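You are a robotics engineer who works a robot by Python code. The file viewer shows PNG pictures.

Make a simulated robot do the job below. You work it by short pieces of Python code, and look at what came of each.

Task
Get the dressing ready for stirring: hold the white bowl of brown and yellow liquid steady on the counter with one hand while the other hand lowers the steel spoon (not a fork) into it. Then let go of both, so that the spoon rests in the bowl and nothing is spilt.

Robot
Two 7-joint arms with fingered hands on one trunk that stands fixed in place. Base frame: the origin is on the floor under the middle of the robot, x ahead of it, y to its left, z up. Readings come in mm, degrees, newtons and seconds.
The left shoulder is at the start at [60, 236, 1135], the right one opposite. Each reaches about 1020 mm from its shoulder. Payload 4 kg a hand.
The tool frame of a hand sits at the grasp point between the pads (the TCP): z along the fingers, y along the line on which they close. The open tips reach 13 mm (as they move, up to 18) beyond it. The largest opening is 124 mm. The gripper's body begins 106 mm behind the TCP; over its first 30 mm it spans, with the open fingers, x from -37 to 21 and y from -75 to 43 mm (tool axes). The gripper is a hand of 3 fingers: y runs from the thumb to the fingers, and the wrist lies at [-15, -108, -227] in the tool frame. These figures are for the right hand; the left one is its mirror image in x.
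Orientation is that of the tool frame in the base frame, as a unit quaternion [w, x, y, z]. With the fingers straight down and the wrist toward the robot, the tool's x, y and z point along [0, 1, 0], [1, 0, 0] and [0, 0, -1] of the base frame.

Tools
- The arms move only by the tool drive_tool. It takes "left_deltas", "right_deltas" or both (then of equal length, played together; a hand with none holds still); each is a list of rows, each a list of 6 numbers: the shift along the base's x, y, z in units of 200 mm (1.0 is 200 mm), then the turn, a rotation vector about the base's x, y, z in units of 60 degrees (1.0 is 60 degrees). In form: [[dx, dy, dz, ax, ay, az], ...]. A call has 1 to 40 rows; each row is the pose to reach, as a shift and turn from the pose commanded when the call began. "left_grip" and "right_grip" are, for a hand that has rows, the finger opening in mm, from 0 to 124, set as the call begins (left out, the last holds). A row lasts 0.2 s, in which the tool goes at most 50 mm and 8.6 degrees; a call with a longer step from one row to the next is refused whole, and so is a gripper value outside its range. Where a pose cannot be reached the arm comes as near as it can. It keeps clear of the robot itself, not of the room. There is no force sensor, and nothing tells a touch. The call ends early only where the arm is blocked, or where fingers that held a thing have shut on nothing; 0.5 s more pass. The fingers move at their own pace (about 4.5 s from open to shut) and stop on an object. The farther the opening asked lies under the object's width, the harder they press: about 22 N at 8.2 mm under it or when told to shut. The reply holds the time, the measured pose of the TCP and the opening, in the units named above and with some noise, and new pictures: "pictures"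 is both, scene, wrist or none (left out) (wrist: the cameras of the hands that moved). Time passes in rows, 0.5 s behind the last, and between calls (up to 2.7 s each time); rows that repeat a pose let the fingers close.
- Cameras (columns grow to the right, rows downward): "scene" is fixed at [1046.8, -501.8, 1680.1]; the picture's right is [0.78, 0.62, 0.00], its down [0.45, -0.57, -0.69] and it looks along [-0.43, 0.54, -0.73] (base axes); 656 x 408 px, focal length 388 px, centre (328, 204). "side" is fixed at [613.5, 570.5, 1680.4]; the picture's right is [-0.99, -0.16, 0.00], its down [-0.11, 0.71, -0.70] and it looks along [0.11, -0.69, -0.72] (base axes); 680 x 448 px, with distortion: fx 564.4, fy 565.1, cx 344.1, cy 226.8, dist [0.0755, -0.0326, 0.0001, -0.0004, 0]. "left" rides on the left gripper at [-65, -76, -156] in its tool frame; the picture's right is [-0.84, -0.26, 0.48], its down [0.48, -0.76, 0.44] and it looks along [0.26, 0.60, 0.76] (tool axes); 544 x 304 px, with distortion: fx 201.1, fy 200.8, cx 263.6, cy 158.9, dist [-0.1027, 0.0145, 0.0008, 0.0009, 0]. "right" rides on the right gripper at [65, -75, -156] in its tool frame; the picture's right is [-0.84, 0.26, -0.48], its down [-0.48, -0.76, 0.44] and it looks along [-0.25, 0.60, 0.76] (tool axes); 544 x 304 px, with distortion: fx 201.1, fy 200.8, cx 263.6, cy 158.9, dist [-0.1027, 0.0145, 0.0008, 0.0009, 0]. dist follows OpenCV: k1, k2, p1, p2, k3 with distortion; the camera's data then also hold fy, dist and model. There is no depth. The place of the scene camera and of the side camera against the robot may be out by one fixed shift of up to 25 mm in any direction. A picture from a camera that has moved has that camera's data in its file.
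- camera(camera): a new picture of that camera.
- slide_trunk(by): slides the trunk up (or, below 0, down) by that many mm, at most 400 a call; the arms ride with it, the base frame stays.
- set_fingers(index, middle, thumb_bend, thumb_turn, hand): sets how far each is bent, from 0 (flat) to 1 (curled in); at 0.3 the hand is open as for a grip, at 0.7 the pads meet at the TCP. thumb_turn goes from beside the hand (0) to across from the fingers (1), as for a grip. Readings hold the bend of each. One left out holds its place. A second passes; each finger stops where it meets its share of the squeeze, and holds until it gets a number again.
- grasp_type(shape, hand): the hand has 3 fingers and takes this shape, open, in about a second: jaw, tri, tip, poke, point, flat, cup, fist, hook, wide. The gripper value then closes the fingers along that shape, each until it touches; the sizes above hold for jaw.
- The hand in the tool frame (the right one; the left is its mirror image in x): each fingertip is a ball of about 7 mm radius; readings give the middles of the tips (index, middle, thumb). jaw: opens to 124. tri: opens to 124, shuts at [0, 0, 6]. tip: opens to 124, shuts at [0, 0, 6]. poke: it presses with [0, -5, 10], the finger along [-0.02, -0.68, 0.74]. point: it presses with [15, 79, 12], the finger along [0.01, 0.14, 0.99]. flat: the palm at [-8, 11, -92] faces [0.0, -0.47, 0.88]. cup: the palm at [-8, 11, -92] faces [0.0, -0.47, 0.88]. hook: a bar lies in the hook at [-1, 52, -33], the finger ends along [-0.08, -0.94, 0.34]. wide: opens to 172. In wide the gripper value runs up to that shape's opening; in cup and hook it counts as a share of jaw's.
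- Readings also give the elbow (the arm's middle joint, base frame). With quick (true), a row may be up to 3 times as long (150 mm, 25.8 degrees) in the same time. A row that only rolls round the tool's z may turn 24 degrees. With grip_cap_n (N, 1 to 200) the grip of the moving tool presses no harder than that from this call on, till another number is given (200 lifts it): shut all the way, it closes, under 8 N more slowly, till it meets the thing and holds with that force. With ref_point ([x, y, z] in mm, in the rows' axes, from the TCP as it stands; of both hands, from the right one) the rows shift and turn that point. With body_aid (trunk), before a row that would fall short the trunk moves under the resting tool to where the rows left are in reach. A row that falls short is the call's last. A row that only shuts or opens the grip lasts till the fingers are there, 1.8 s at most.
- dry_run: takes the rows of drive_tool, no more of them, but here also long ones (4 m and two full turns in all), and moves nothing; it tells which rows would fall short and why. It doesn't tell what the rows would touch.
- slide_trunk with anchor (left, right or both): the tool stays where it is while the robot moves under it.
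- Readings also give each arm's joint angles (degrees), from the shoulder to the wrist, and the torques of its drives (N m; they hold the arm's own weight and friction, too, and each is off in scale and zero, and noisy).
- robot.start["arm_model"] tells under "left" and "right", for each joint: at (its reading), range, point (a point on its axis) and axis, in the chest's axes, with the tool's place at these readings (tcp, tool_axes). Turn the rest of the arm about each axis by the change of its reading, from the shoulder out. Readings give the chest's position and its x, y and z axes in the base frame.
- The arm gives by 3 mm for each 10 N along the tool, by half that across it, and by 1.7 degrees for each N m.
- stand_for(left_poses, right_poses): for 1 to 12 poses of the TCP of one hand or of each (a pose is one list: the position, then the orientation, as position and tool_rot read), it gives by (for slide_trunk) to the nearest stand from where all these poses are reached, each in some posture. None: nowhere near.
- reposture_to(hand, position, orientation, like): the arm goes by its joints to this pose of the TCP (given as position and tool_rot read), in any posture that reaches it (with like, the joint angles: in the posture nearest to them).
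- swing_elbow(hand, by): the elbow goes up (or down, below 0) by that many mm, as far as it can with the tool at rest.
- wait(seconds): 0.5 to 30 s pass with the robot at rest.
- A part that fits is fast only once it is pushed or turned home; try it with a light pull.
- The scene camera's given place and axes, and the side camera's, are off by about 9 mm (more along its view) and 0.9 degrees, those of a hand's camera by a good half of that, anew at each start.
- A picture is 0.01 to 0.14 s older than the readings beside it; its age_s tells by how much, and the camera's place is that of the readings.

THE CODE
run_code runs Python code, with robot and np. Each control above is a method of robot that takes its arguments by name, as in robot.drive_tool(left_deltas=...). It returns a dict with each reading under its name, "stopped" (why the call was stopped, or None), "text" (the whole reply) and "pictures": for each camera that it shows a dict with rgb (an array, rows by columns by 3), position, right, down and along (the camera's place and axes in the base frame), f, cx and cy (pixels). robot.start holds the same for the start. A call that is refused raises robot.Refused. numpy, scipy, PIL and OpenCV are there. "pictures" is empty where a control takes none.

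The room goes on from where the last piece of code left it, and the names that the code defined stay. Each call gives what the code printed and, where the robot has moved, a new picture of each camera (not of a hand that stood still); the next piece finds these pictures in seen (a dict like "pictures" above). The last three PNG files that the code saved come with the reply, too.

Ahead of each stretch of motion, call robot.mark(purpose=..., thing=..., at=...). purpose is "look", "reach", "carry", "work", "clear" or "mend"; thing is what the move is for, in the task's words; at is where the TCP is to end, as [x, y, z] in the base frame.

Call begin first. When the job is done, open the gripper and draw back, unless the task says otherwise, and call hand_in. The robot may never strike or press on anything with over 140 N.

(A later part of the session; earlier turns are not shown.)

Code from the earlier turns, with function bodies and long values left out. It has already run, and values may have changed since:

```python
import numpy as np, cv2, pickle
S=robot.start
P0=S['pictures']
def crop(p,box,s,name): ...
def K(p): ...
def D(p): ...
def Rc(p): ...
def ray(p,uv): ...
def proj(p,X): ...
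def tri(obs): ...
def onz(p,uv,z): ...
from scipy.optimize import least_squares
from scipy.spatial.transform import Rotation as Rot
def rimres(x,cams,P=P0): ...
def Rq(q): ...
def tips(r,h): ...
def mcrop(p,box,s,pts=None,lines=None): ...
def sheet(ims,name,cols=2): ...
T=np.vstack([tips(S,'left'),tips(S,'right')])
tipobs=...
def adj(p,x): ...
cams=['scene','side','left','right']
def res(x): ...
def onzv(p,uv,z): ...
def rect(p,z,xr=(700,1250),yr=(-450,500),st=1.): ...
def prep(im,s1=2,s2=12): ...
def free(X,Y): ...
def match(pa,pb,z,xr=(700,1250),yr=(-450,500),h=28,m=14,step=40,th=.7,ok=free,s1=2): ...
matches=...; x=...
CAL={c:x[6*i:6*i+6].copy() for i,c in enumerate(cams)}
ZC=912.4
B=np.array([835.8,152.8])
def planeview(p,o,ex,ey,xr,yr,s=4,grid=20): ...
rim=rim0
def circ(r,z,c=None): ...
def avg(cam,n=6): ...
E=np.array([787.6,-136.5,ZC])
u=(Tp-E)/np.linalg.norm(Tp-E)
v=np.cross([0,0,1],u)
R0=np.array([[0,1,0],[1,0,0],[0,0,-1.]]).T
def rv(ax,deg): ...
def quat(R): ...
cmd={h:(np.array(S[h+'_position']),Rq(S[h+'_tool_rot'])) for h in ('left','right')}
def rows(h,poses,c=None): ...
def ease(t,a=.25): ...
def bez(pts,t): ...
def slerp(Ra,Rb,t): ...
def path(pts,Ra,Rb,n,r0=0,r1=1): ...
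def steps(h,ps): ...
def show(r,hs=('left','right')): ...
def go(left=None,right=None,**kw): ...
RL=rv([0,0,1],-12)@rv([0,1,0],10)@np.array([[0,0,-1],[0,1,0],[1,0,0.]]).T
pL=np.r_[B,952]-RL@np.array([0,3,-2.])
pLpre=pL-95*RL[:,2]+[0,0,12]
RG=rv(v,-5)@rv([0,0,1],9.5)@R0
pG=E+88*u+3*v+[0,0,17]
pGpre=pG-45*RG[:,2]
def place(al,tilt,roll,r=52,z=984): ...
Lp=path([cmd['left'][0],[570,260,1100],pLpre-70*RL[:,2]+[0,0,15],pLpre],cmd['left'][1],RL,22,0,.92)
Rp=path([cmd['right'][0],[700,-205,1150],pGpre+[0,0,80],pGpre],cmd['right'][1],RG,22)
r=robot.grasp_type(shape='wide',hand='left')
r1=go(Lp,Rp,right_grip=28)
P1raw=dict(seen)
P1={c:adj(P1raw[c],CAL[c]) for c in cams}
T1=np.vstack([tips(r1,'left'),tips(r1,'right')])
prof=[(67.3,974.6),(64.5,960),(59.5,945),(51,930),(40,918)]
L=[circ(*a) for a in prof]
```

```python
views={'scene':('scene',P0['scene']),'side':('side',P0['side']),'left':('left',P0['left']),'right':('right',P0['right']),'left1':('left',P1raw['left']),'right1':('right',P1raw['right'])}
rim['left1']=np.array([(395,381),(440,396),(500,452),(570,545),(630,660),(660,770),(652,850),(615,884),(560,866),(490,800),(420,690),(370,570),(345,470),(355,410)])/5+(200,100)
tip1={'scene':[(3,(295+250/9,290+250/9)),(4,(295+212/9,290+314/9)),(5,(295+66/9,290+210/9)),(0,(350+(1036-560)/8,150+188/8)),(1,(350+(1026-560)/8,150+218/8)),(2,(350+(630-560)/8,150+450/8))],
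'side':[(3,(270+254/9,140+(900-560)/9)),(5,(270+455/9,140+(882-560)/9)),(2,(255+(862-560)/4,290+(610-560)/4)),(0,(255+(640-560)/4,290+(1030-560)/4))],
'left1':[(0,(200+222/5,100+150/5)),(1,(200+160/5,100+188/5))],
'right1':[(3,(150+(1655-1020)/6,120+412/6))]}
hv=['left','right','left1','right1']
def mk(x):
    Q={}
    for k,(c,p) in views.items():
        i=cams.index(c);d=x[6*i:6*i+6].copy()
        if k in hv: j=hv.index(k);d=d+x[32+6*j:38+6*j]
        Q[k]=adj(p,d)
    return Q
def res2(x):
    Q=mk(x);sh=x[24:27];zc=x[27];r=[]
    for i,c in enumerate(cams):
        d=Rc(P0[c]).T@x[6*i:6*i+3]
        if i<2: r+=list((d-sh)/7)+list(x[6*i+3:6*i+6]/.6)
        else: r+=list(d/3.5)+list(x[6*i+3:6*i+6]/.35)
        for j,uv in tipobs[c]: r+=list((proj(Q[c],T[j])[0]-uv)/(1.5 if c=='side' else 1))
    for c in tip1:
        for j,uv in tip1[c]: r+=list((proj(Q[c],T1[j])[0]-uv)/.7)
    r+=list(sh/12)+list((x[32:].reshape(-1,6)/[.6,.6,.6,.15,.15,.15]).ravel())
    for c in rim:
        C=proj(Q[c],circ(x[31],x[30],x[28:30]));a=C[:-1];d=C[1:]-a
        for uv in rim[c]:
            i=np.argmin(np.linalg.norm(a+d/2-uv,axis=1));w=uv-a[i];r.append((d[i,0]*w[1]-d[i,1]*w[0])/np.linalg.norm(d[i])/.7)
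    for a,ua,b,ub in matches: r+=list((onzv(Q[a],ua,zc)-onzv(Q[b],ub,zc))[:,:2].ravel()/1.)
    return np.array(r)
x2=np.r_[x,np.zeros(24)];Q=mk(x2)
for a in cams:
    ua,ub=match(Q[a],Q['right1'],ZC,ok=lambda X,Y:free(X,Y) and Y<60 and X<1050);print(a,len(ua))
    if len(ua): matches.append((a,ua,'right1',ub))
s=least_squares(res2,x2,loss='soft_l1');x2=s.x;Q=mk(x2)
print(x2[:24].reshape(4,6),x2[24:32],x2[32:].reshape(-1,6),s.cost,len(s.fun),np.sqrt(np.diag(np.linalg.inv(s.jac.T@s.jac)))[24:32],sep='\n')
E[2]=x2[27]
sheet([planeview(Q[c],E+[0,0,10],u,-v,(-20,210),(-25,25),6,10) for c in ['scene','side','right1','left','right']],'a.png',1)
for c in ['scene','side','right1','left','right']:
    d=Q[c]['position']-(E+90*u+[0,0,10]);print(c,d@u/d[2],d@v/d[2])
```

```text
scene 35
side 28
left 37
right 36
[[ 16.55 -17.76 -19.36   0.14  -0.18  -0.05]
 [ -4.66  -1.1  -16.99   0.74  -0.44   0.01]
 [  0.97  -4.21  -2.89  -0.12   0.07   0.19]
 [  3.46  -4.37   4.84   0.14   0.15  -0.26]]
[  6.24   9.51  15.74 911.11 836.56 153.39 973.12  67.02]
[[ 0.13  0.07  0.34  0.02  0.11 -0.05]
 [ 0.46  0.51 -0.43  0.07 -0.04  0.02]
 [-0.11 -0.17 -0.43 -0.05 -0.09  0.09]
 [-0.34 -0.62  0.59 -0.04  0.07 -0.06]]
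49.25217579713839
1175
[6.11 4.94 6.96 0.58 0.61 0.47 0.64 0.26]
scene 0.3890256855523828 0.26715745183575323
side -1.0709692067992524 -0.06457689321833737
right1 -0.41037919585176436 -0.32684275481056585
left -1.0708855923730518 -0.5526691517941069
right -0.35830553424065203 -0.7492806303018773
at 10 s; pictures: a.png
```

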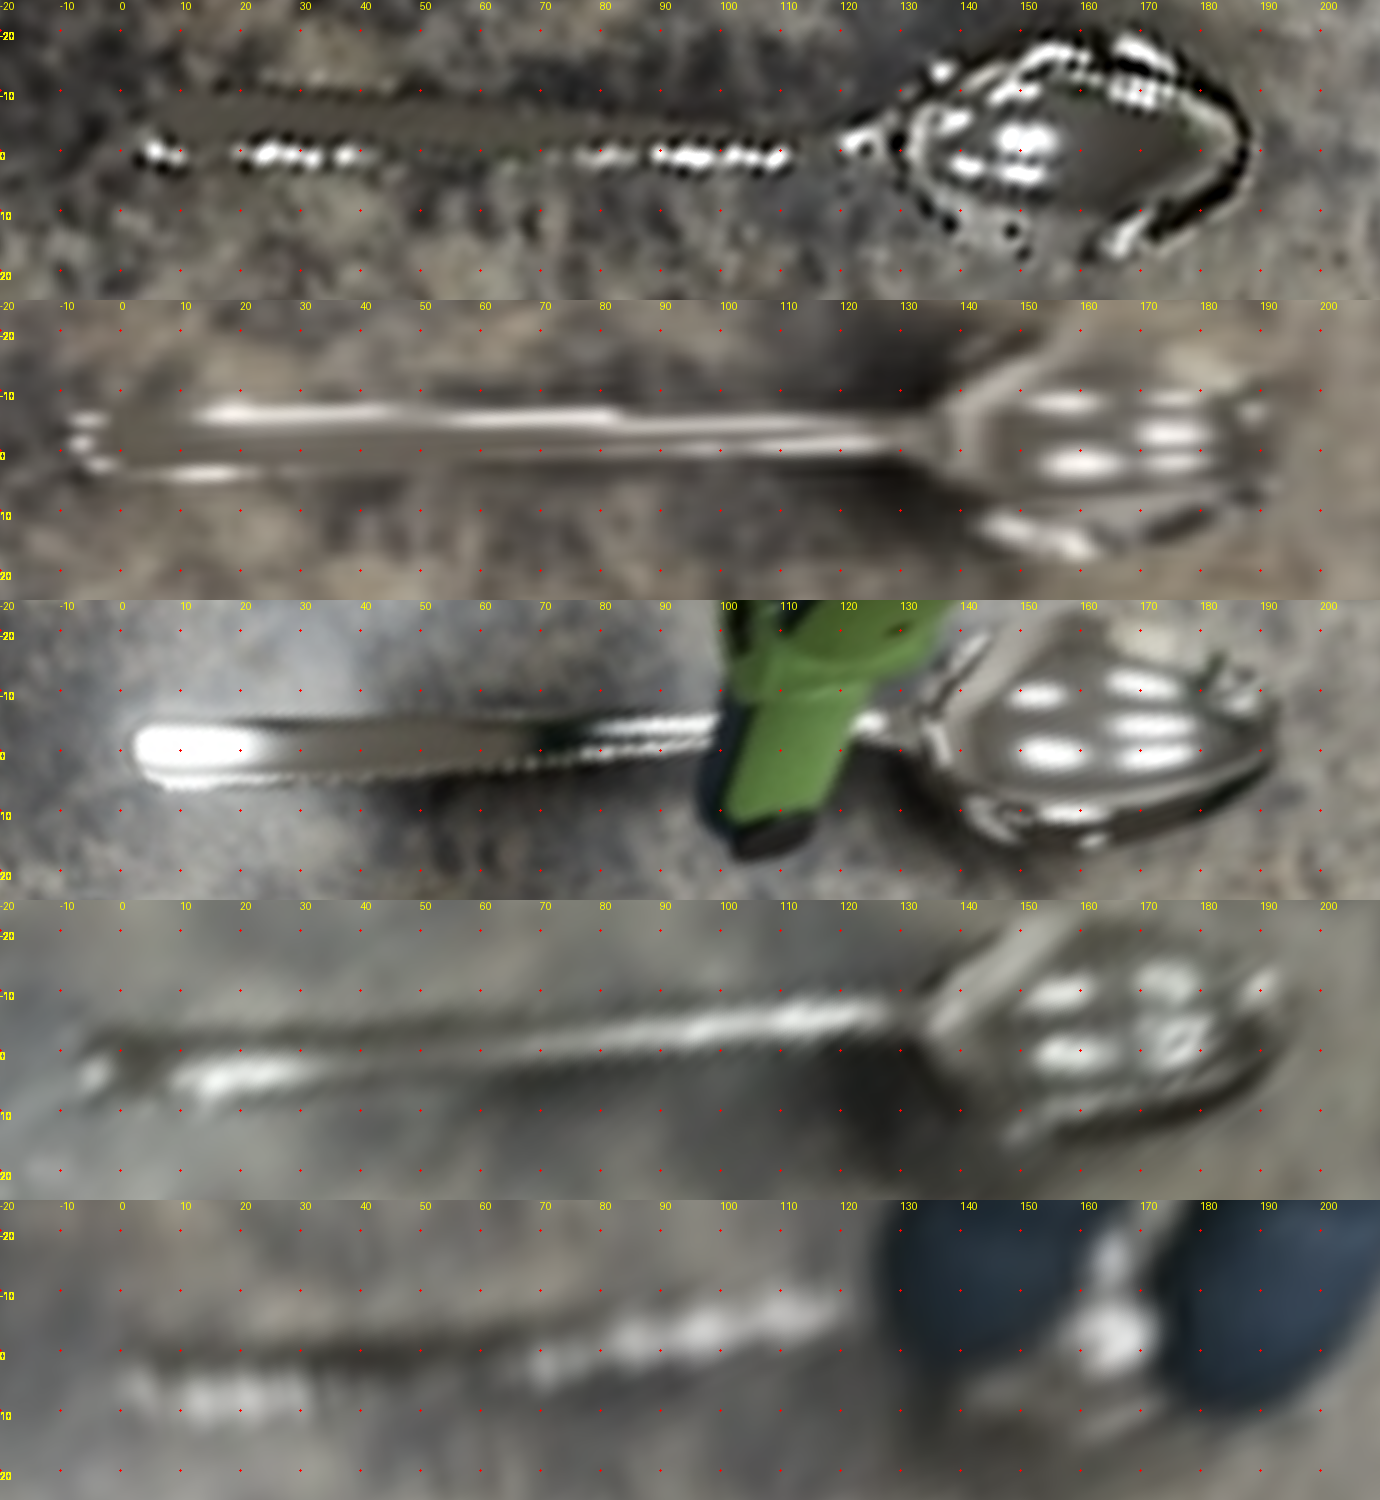

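```python
ZC=x2[27];B=x2[28:30].copy();ZR=x2[30]
CAL={c:x2[6*i:6*i+6].copy() for i,c in enumerate(cams)}
J={'tMCP':((346.25,328),(360.75,182.25)),'tIP':((331.5,312.5),(362.9,196.1)),'iMCP':((348.75,383.75),(374.4,162.5)),'iPIP':((313,405.5),(394.4,161)),'iDIP':((288.5,409.25),(405,166.4))}
Rl=Rq(r1['left_tool_rot']);pl=np.array(r1['left_position'])
for k,(a,b) in J.items():
    X,e=tri([(Q['side'],a),(Q['scene'],b)]);t=Rl.T@(X-pl);W=pL+RL@t;print(k,t,e,'at hold r,z',np.hypot(*(W[:2]-B)),W[2],np.degrees(np.arctan2(W[1]-B[1],W[0]-B[0])))
P1={c:adj(P1raw[c],CAL[c]) for c in cams}
sheet([planeview(P1[c],pl-6*Rl[:,0],Rl[:,1],Rl[:,2],(-120,120),(-160,30),3) for c in ('side','scene')],'a.png')
```

```text
tMCP [-15.15 -44.54 -62.79] [1.2, 1.2] at hold r,z 75.35192264252017 977.4736478922086 -152.16095907509396
tIP [-10.82 -67.8  -28.83] [0.5, 0.5] at hold r,z 75.82760635545208 967.3159181110101 -121.37937230794161
iMCP [-11.1   36.12 -95.23] [0.3, 0.3] at hold r,z 96.1292491682207 979.118825591117 148.3087411299833
iPIP [-18.66  81.06 -64.12] [0.3, 0.3] at hold r,z 96.99380679228679 981.1646490245478 115.13473703454993
iDIP [-16.89  93.57 -34.39] [0.3, 0.3] at hold r,z 94.5885289119765 974.2561285566233 96.22601669161561
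at 10 s; pictures: a.png
```

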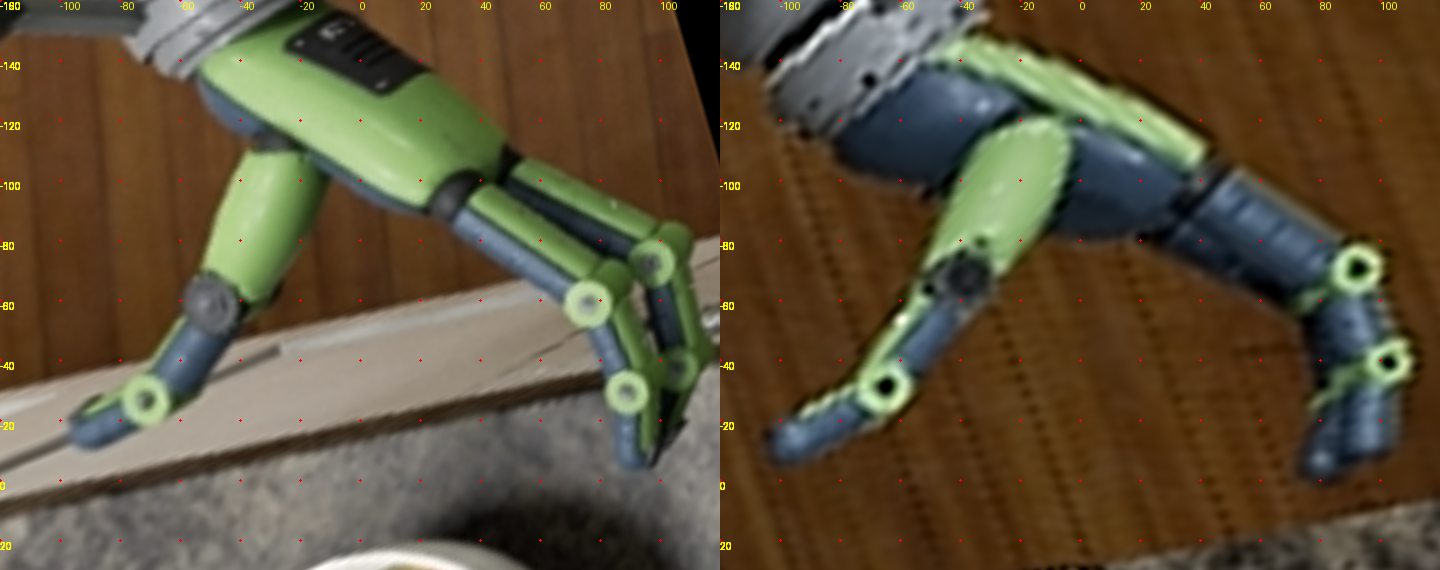

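```python
pL=np.r_[B,950.5]-RL@np.array([0,12.5,0.])+[0.8,0.5,-0.5]
RG=rv(u,-2)@rv(v,-7)@rv([0,0,1],9.3)@R0
pG=E+92*u+2.8*v+[0,0,16.0]
print(pL,pG,RG)
Lp=path([cmd['left'][0],pL-45*RL[:,2],pL],RL,RL,8)
Rp=path([cmd['right'][0],pG+[0,0,20],pG],cmd['right'][1],RG,8,0,.7)
print(steps('left',Lp),steps('right',Rp))
d=robot.dry_run(left_deltas=rows('left',Lp),right_deltas=rows('right',Rp))['text'];print(d)
assert RG[2,1]<0 and d.startswith('every')
robot.mark(purpose="reach",thing="white bowl (left hand) and steel spoon (right hand)",at=[float(a) for a in pL])
r2=go(Lp,Rp,pictures='both')
P2={c:adj(r2['pictures'][c],CAL[c]) for c in r2['pictures']};print(list(P2))
T2=np.vstack([tips(r2,'left'),tips(r2,'right')]);print(T2)
sheet([mcrop(P2['scene'],(360,170,470,260),7,T2,[circ(67,ZR)]),mcrop(P2['right'],(150,110,330,270),4,T2[3:])],'a.png')
```

```text
[834.76 141.66 950.  ] [ 805.6  -226.77  927.11] [[-0.16  0.99 -0.01]
 [ 0.98  0.16 -0.13]
 [-0.12 -0.03 -0.99]]
(np.float64(17.139283744062364), np.float64(2.423524330044885e-14)) (np.float64(8.676322171655519), np.float64(0.671578788176471))
every row is in reach
left fingertips at the last pose, as now bent (base frame): [[842.0, 234.0, 960.0], [840.0, 235.0, 944.0], [800.0, 54.0, 953.0]]
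right fingertips at the last pose, as now bent (base frame): [[824.0, -216.0, 920.0], [827.0, -233.0, 922.0], [783.0, -231.0, 919.0]]
t 12.0 stopped None chest [3.2, -0.3, 1134.9]
left
  position=[832.6, 140.1, 950.4]
  width=171.6
  bend=[0.18, 0.19, 0.43, 0.97]
  fingertips=[[-8.2, 92.6, -11.8], [9.4, 93.4, -11.9], [0.2, -91.9, -15.2]]
  joint angles=[27.5, 82.2, 51.8, 96.5, 4.9, -91.6, 14.6]
  joint torques=[-9.8, -23.65, 9.09, -0.43, -1.17, -0.28, -0.1]
  elbow=[423.9, 393.5, 1108.2]
  err [-2.16 -1.56  0.4 ] [-0.1   0.37  0.2 ]
right
  position=[803.8, -225.9, 928.0]
  width=28.3
  bend=[0.61, 0.61, 0.61, 1.0]
  fingertips=[[8.5, 20.7, 4.2], [-10.0, 21.2, 4.4], [0.0, -22.0, 7.7]]
  joint angles=[-5.3, 49.6, -6.5, 80.3, -44.6, 18.6, 23.1]
  joint torques=[-8.57, -24.19, 3.54, -6.92, -0.17, -0.68, 0.09]
  elbow=[385.3, -289.7, 1358.1]
  err [-1.8   0.87  0.89] [ 0.03 -0.26  0.03]
['scene', 'right', 'left']
[[ 841.62  232.85  960.31]
 [ 838.59  234.24  943.01]
 [ 799.13   53.22  953.21]
 [ 822.78 -214.75  922.18]
 [ 826.31 -232.81  924.22]
 [ 782.03 -230.43  921.02]]
at 12 s; pictures: scene, right, left, side, a.png
```

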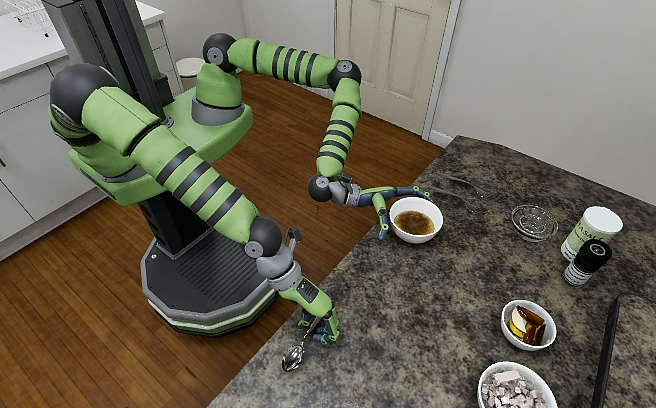

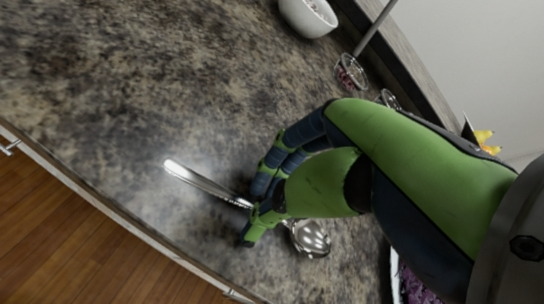

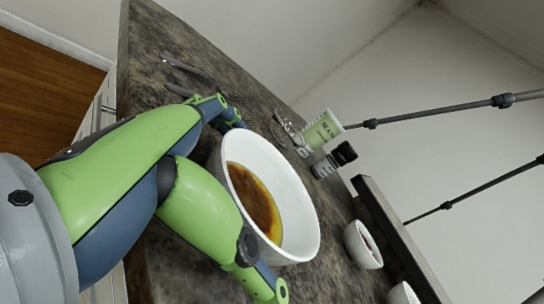

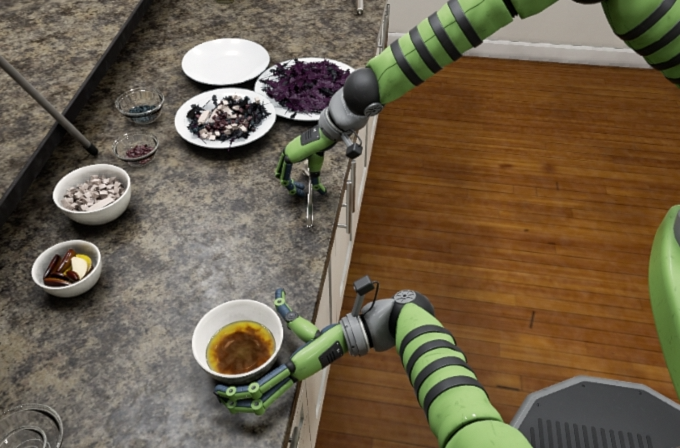

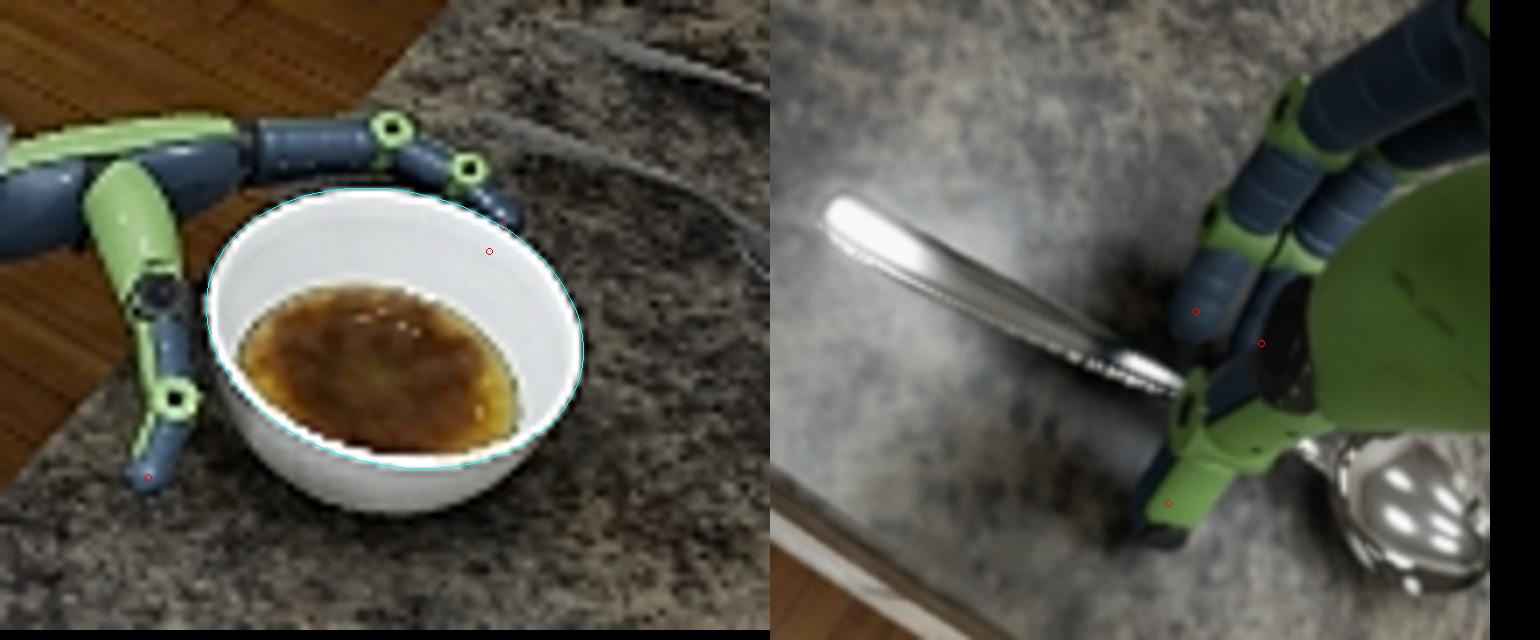

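```python
pL2=pL+[3,1.5,0]
robot.mark(purpose="work",thing="white bowl: hold it steady on the counter",at=[float(a) for a in pL2])
r3=go([(pL2,RL)]*3,None,left_grip=100,grip_cap_n=6,pictures='both')
def pics(r): 
    d={c:adj(r['pictures'][c],CAL[c]) for c in r['pictures']}
    d['side']=adj(robot.camera(camera='side')['pictures']['side'],CAL['side']);return d
P3=pics(r3);T3=np.vstack([tips(r3,'left'),tips(r3,'right')]);print(T3,np.linalg.norm(T3[:3,:2]-B,axis=1))
sheet([mcrop(P3['scene'],(360,170,470,260),7,T3,[circ(67,ZR)]),mcrop(P3['side'],(180,280,340,420),5,T3,[circ(67,ZR)])],'a.png')
```

```text
t 13.2 stopped None chest [3.2, -0.3, 1134.9]
left
  position=[834.6, 142.0, 951.0]
  width=139.2
  bend=[0.29, 0.31, 0.31, 0.97]
  fingertips=[[-7.7, 72.4, 3.2], [9.3, 67.2, 4.7], [0.1, -81.0, -5.2]]
  joint angles=[27.5, 82.2, 51.8, 96.1, 5.0, -91.2, 14.5]
  joint torques=[-9.62, -23.64, 9.38, -0.22, -1.24, -0.55, -0.03]
  elbow=[426.4, 394.4, 1110.7]
  err [-3.16 -1.16  1.  ] [-0.04  0.2   0.11]
right
  position=[803.8, -225.8, 928.1]
  width=28.3
  bend=[0.61, 0.61, 0.61, 1.0]
  fingertips=[[8.5, 20.7, 4.2], [-10.0, 21.2, 4.4], [0.0, -22.0, 7.7]]
  joint angles=[-5.3, 49.6, -6.4, 80.3, -44.6, 18.6, 23.1]
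  joint torques=[-8.68, -24.61, 3.49, -6.95, -0.2, -0.66, 0.1]
  elbow=[385.3, -289.7, 1358.1]
  err [-1.8   0.97  0.99] [ 0.03 -0.26  0.03]
[[ 853.94  211.93  957.91]
 [ 851.36  207.13  940.92]
 [ 812.88   63.8   951.94]
 [ 822.78 -214.65  922.28]
 [ 826.31 -232.71  924.32]
 [ 782.03 -230.33  921.12]] [61.06 55.74 92.66]
at 13 s; pictures: scene, left, side, a.png
```

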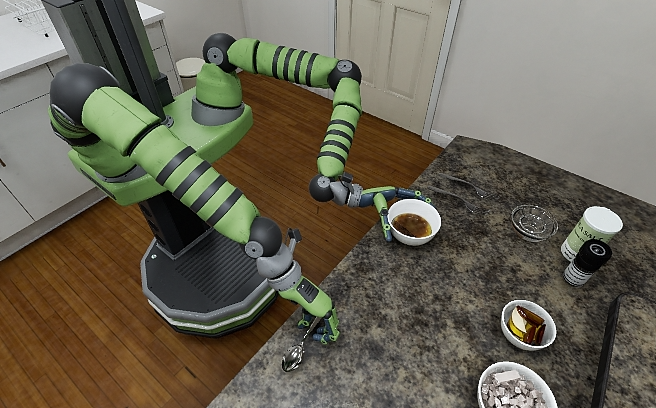

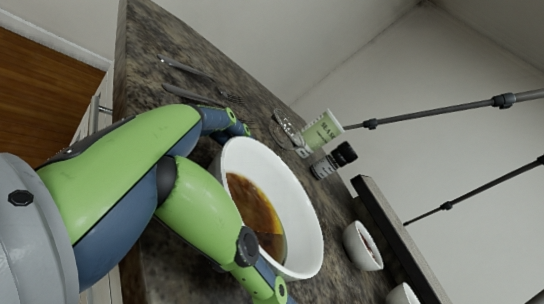

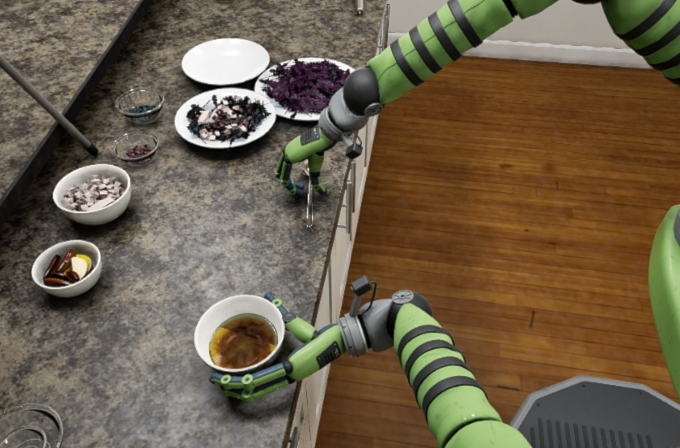

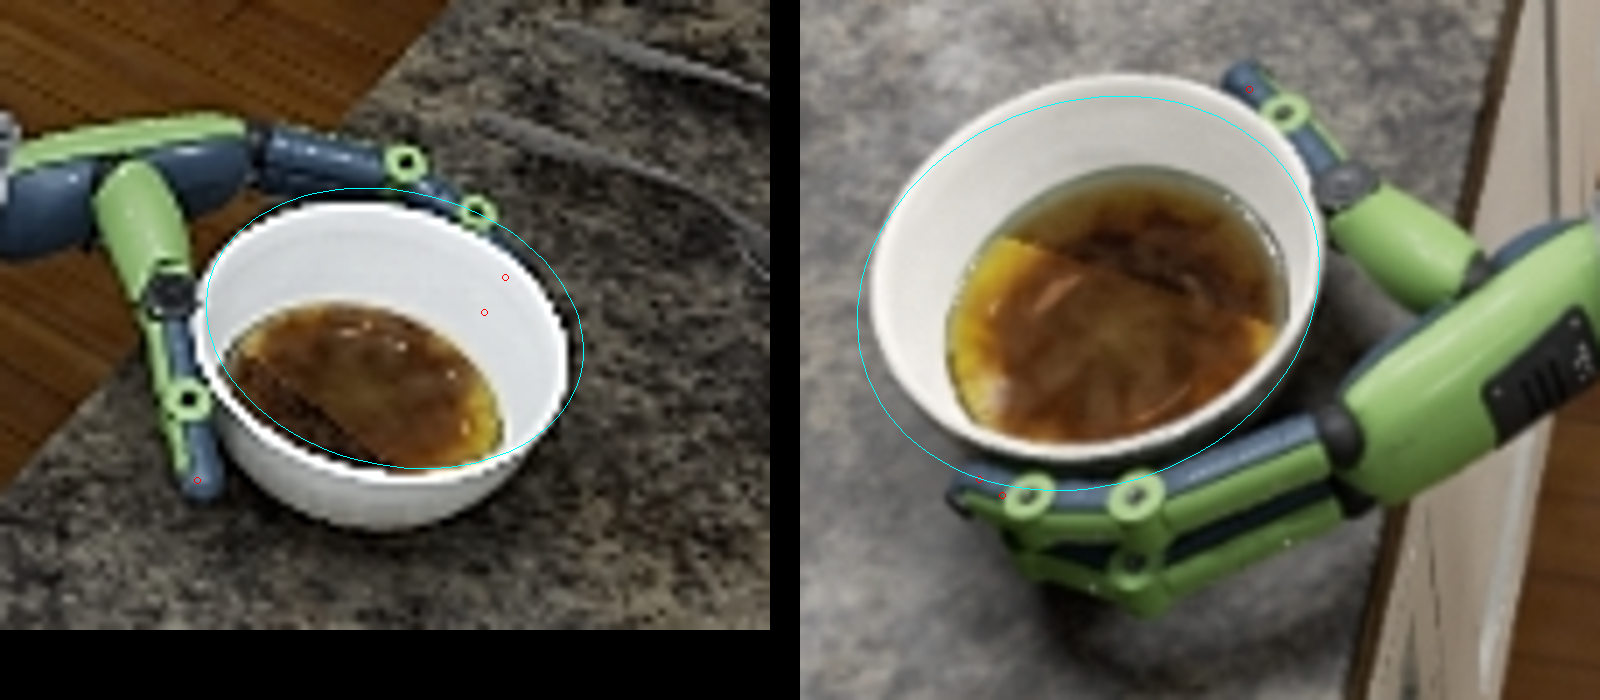

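```python
def cur(cs=('scene','side','left','right')):
    out={}
    for c in cs:
        r=robot.camera(camera=c);out[c]=adj(r['pictures'][c],CAL[c])
    return out
print(robot.camera(camera='left').keys())
C3=cur(('scene','side','left'))
mcrop(C3['scene'],(375,185,455,255),11).save('a.png');mcrop(C3['side'],(183,283,303,393),8).save('b.png');mcrop(C3['left'],(195,115,345,295),6).save('c.png')
```

```text
dict_keys(['stopped', 'text', 'taken', 'pictures'])
at 13 s; pictures: a.png, b.png, c.png
```

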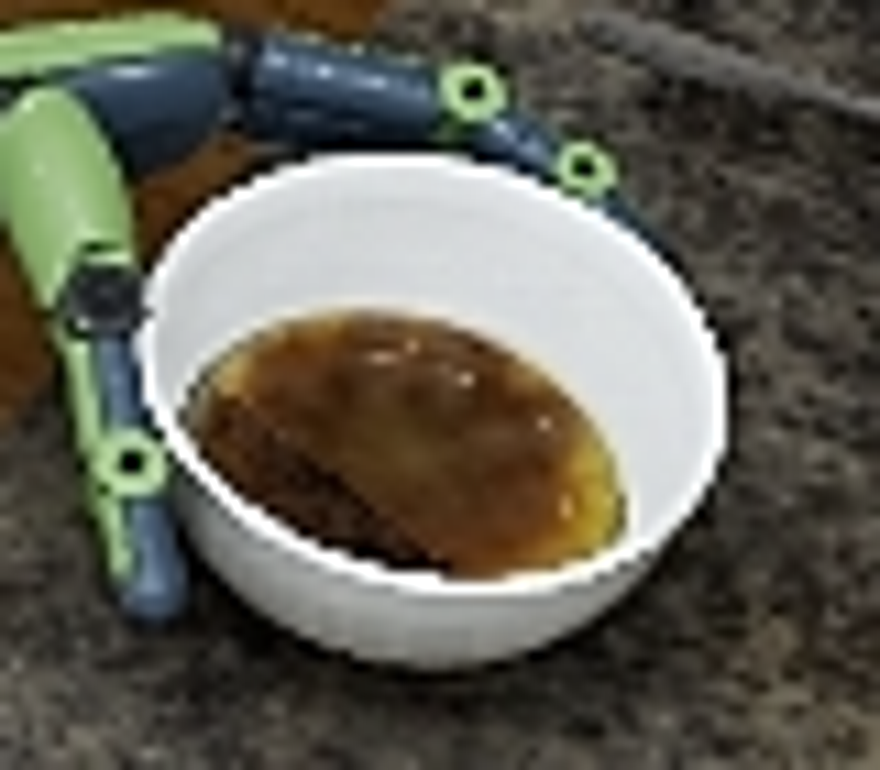

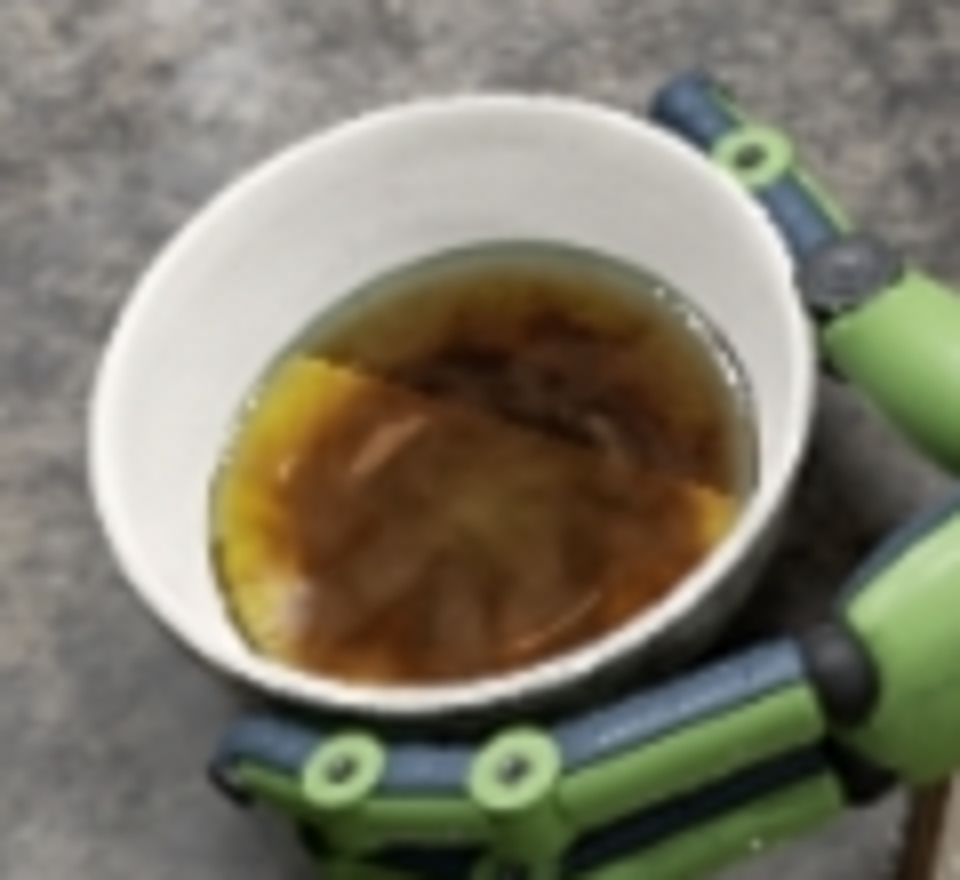

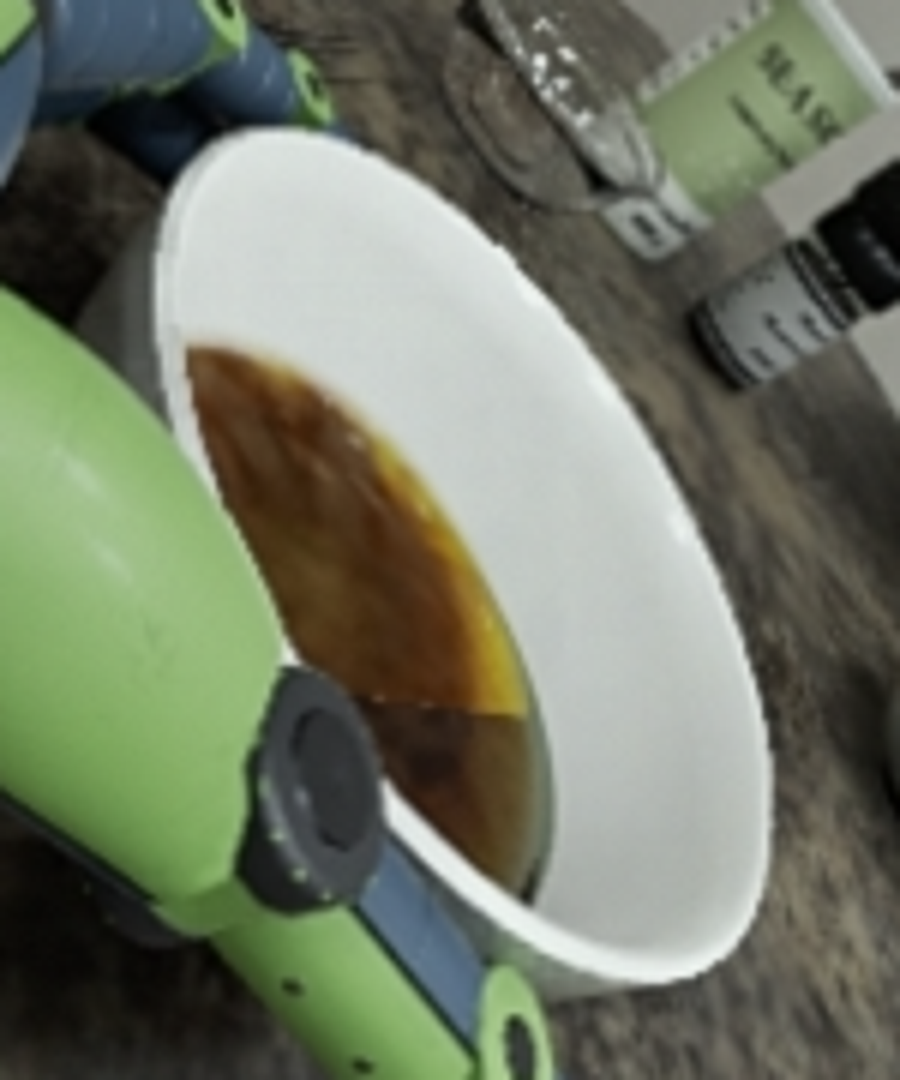

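```python
def rimcirc(p,r=67.0):
    t=np.linspace(0,2*np.pi,120);R=Rot.from_rotvec(np.radians([p[3],p[4],0])).as_matrix()
    return p[:3]+np.c_[r*np.cos(t),r*np.sin(t),0*t]@R.T
def fitrim(C,pts):
    def f(p):
        r=[]
        for c in pts:
            U=proj(C[c],rimcirc(p));a=U[:-1];d=U[1:]-a
            for uv in pts[c]:
                i=np.argmin(np.linalg.norm(a+d/2-uv,axis=1));w=uv-a[i];r.append((d[i,0]*w[1]-d[i,1]*w[0])/np.linalg.norm(d[i]))
        return r
    s=least_squares(f,np.r_[B,ZR,0,0],loss='soft_l1',f_scale=.5);return s.x,np.std(s.fun)
pts={'scene':np.array([(138,340),(165,255),(260,178),(380,152),(500,168),(610,220),(695,310),(728,410),(690,510),(610,568),(490,594),(350,572),(230,505),(160,415)])/11+(375,185),
'side':np.array([(88,440),(125,320),(230,190),(360,118),(500,93),(620,113),(740,185),(812,350),(795,480),(710,605),(570,688),(420,713),(270,690),(140,580)])/8+(183,283),
'left':np.array([(265,128),(380,160),(500,250),(620,400),(720,580),(772,780),(745,920),(650,986),(540,945),(420,840),(215,520),(160,350),(175,190)])/6+(195,115)}
print(fitrim(C3,pts))
```

```text
(array([836.11, 143.68, 971.68,  -0.27,   0.31]), np.float64(0.5610416831357903))
at 13 s; pictures: none, as the robot has not moved
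```

```python
def fitrim(C,pts,x0=None):
    def f(p):
        r=[];R=Rot.from_rotvec(np.radians([p[3],p[4],0])).as_matrix();n=R[:,2]
        for c in pts:
            t=np.linspace(0,2*np.pi,720);U=proj(C[c],p[:3]+np.c_[67*np.cos(t),67*np.sin(t),0*t]@R.T);a=U[:-1];d=U[1:]-a
            for uv in pts[c]:
                i=np.argmin(np.linalg.norm(a+d/2-uv,axis=1));w=uv-a[i];r.append((d[i,0]*w[1]-d[i,1]*w[0])/np.linalg.norm(d[i]))
        return r
    s=least_squares(f,np.r_[B,ZR,0,0] if x0 is None else x0,method='lm');return s.x,np.std(s.fun),s.fun
for x0 in (None,[833,143,976,6,-3]): print(fitrim(C3,pts,x0))
print(fitrim(C3,{k:pts[k] for k in ('scene','side')}))
print(fitrim(Q,rim)[:2])
pf=fitrim(C3,pts)[0]
sheet([mcrop(C3['scene'],(375,185,455,255),8,None,[rimcirc(pf)]),mcrop(C3['side'],(183,283,303,393),5,None,[rimcirc(pf)]),mcrop(C3['left'],(195,115,345,295),4,None,[rimcirc(pf)])],'a.png',3)
print(C3['left']['position'],P3['left']['position'])
```

```text
(array([836.2 , 143.66, 971.55,  -0.26,   0.33]), np.float64(0.5637775497056732), array([-0.32, -0.2 ,  0.18,  0.49,  0.53,  0.4 , -0.03, -0.06, -0.53, -0.75, -0.78, -0.85, -0.9 , -0.91,  0.23, -0.51, -0.17,  0.06,  0.13, -0.23, -0.52,
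       -1.05, -0.01,  0.72,  0.37, -0.39, -0.25, -1.26, -1.18, -0.59,  0.15, -0.01,  0.48,  0.09, -1.37,  0.96,  0.44, -0.54, -0.68,  0.32, -0.52]))
(array([836.2 , 143.66, 971.55,  -0.26,   0.33]), np.float64(0.563777723749059), array([-0.32, -0.2 ,  0.18,  0.49,  0.53,  0.4 , -0.03, -0.06, -0.53, -0.75, -0.78, -0.85, -0.9 , -0.91,  0.23, -0.51, -0.17,  0.06,  0.13, -0.23, -0.52,
       -1.05, -0.01,  0.72,  0.37, -0.39, -0.25, -1.26, -1.18, -0.59,  0.15, -0.01,  0.48,  0.09, -1.37,  0.96,  0.44, -0.54, -0.68,  0.32, -0.52]))
(array([835.72, 144.44, 972.71,  -0.18,  -0.09]), np.float64(0.3643202691253515), array([-0.3 , -0.41, -0.22, -0.  , -0.  , -0.15, -0.47, -0.18, -0.16, -0.15, -0.11, -0.25, -0.45, -0.67,  0.16, -0.63, -0.28, -0.01,  0.13, -0.2 , -0.51,
       -1.21, -0.26,  0.45,  0.16, -0.52, -0.3 , -1.27]))
(array([836.52, 153.36, 973.08,   0.11,   0.4 ]), np.float64(0.4614584756366578))
[ 678.94   98.61 1047.25] [ 678.94   98.61 1047.25]
at 13 s; pictures: a.png
```

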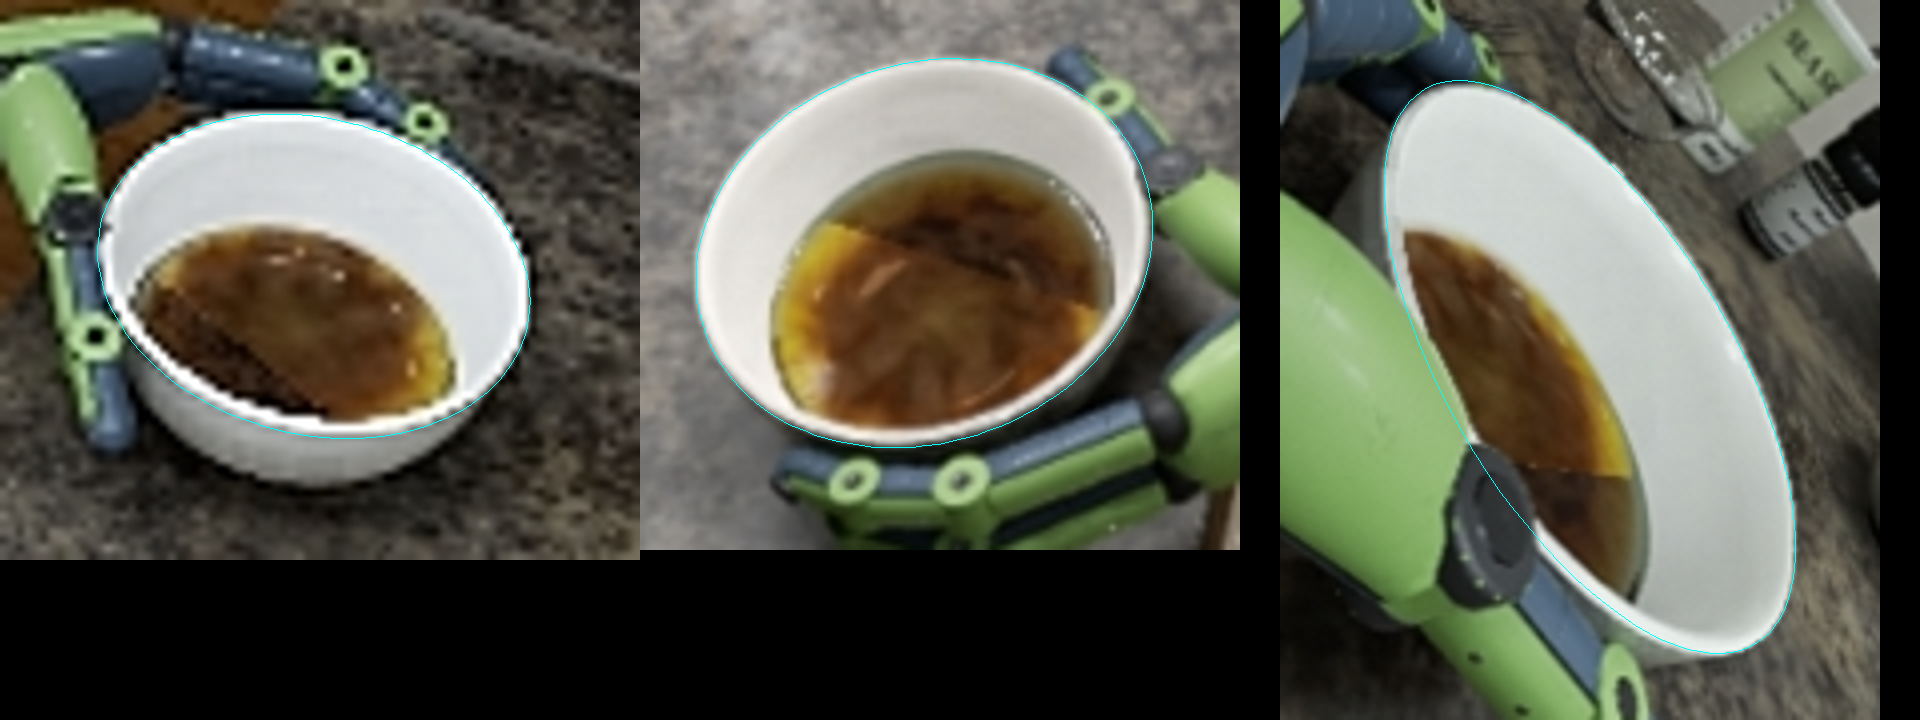

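```python
pG2=pG+[1.5,0,-1.5]
robot.mark(purpose="reach",thing="steel spoon",at=[float(a) for a in pG2])
r4=go(None,[(pG2,RG)]*5,right_grip=0,grip_cap_n=12,pictures='both')
P4=cur();T4=np.vstack([tips(r4,'left'),tips(r4,'right')]);print(T4)
B1=np.array([835.9,144.2])
sheet([mcrop(P4['scene'],(360,170,470,260),6,T4,[circ(67,ZR,B1)]),mcrop(P4['side'],(180,280,340,420),4,T4,[circ(67,ZR,B1)]),mcrop(P4['right'],(150,120,340,280),4,T4[3:]),mcrop(P4['side'],(270,160,345,235),8,T4)],'a.png')
```

```text
t 14.9 stopped None chest [3.3, -0.4, 1134.8]
left
  position=[834.7, 142.0, 950.8]
  width=133.6
  bend=[0.31, 0.33, 0.32, 0.98]
  fingertips=[[-7.2, 68.2, 4.4], [9.1, 64.9, 4.9], [0.0, -77.3, -3.5]]
  joint angles=[27.5, 82.2, 51.8, 96.1, 5.0, -91.2, 14.5]
  joint torques=[-9.0, -24.76, 9.85, -0.6, -1.35, -0.46, -0.01]
  elbow=[426.4, 394.4, 1110.7]
  err [-3.06 -1.16  0.8 ] [-0.04  0.2   0.11]
right
  position=[804.9, -225.3, 925.3]
  width=2.1
  bend=[0.7, 0.7, 0.71, 1.0]
  fingertips=[[8.1, 7.0, 4.2], [-9.2, 8.1, 5.1], [-0.1, -7.4, 6.4]]
  joint angles=[-5.1, 50.1, -6.3, 79.8, -44.5, 18.7, 22.9]
  joint torques=[-8.84, -24.87, 3.53, -7.01, -0.17, -0.7, 0.11]
  elbow=[387.4, -287.5, 1355.1]
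  err [-2.2   1.47 -0.31] [ 0.03 -0.26  0.03]
[[ 854.24  207.59  957.01]
 [ 851.21  204.83  940.88]
 [ 815.4    67.07  951.53]
 [ 810.43 -216.76  919.93]
 [ 814.35 -233.63  921.12]
 [ 797.56 -227.4   919.18]]
at 15 s; pictures: scene, right, left, side, a.png
```

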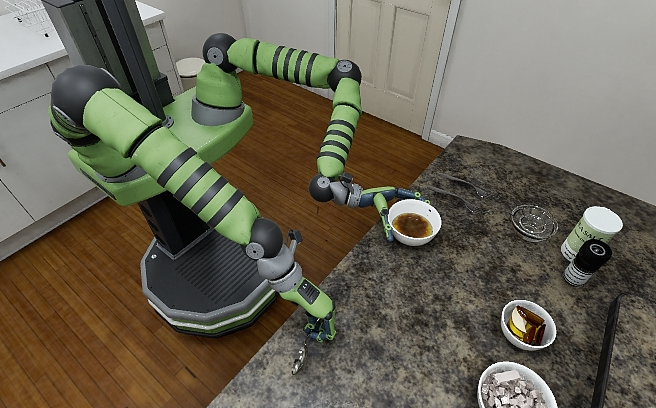

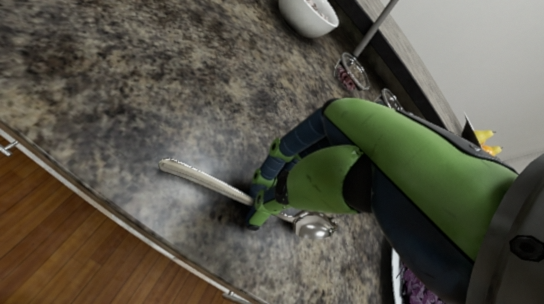

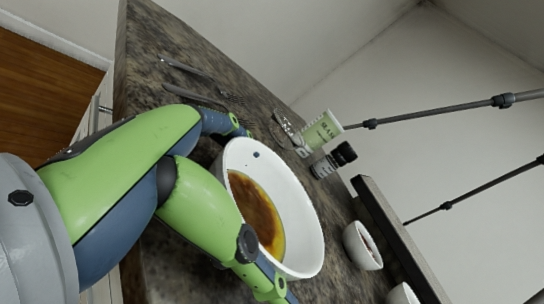

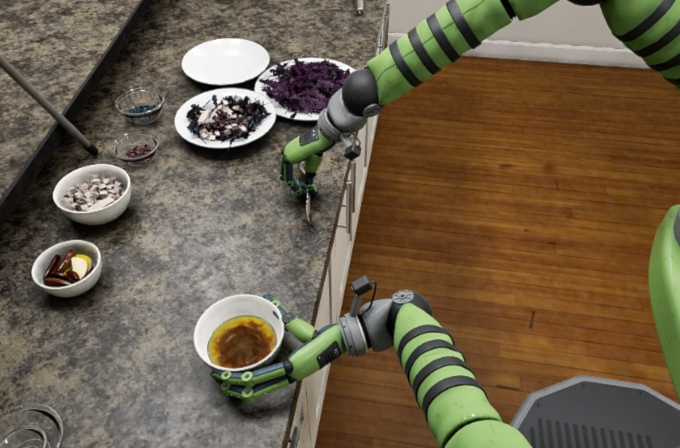

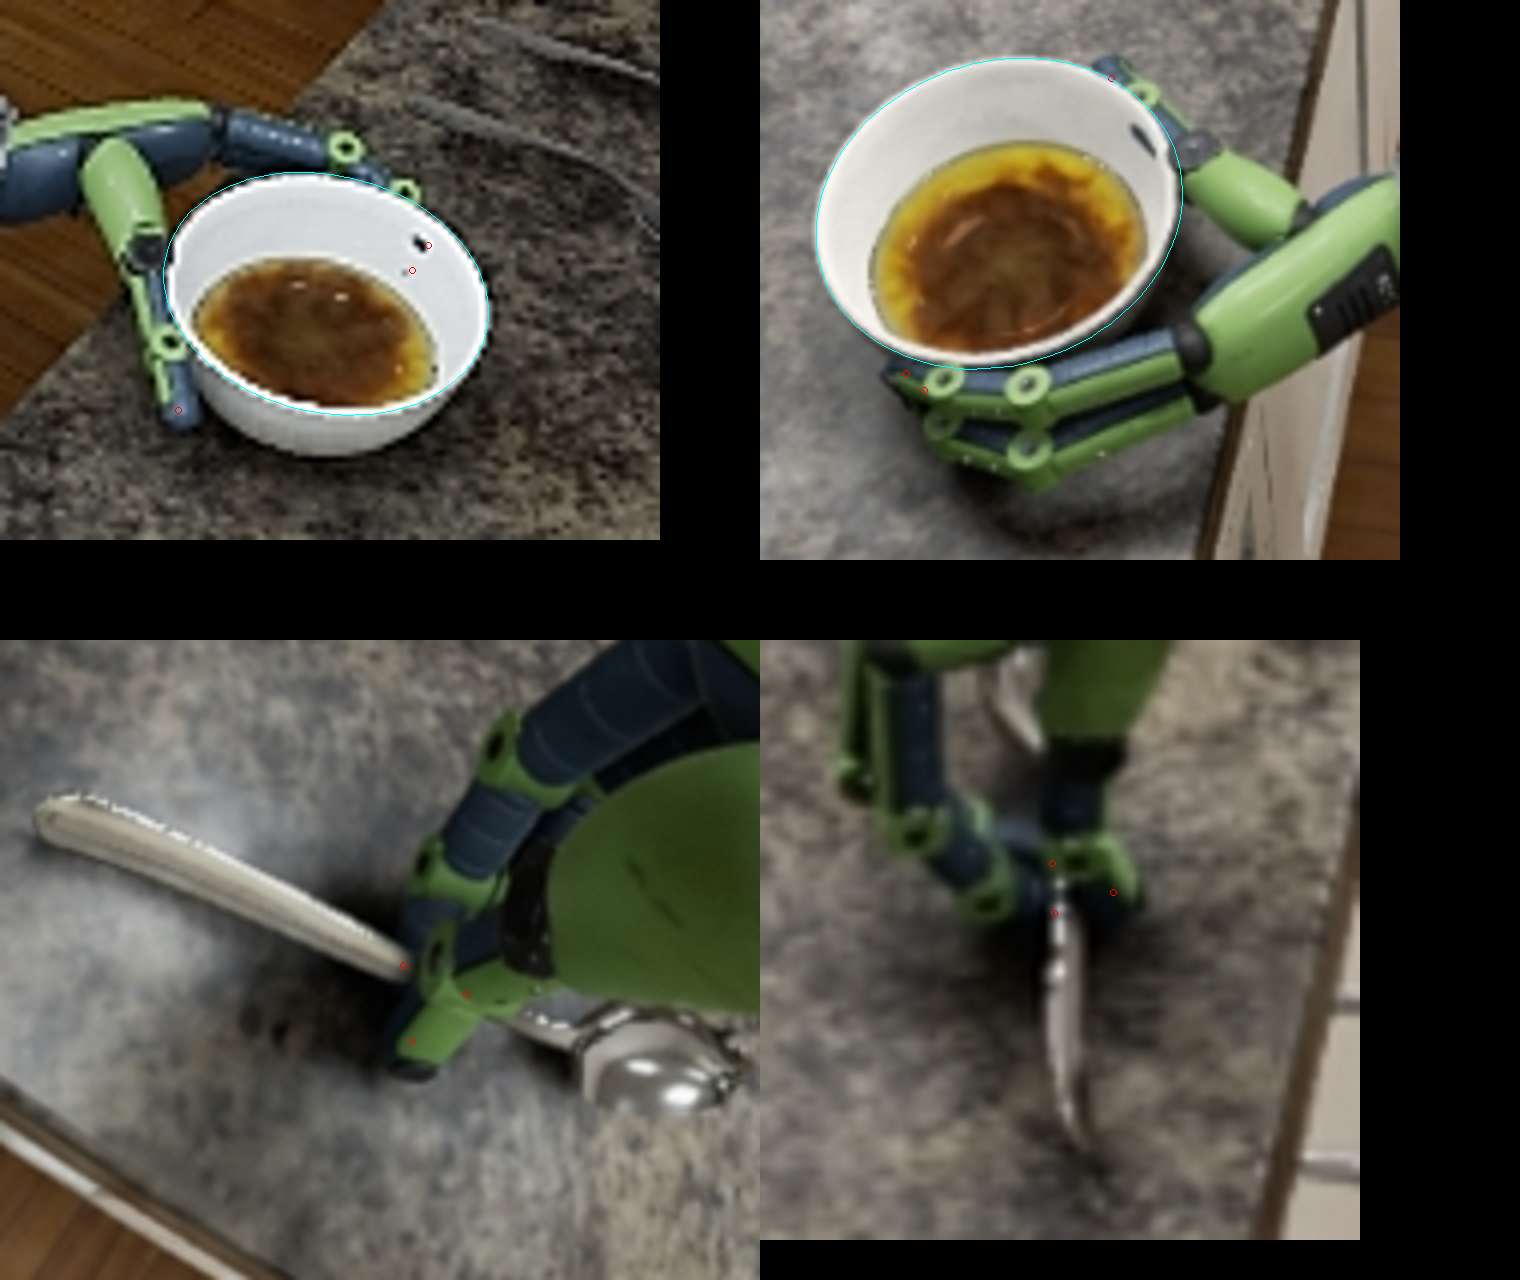

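```python
C4=cur()
mcrop(C4['scene'],(275,290,355,390),9).save('a.png');mcrop(C4['right'],(150,140,350,260),6).save('b.png');sheet([mcrop(C4['side'],(275,140,340,235),9),mcrop(C4['left'],(195,105,345,295),5)],'c.png')
```

```text
at 15 s; pictures: a.png, b.png, c.png
```

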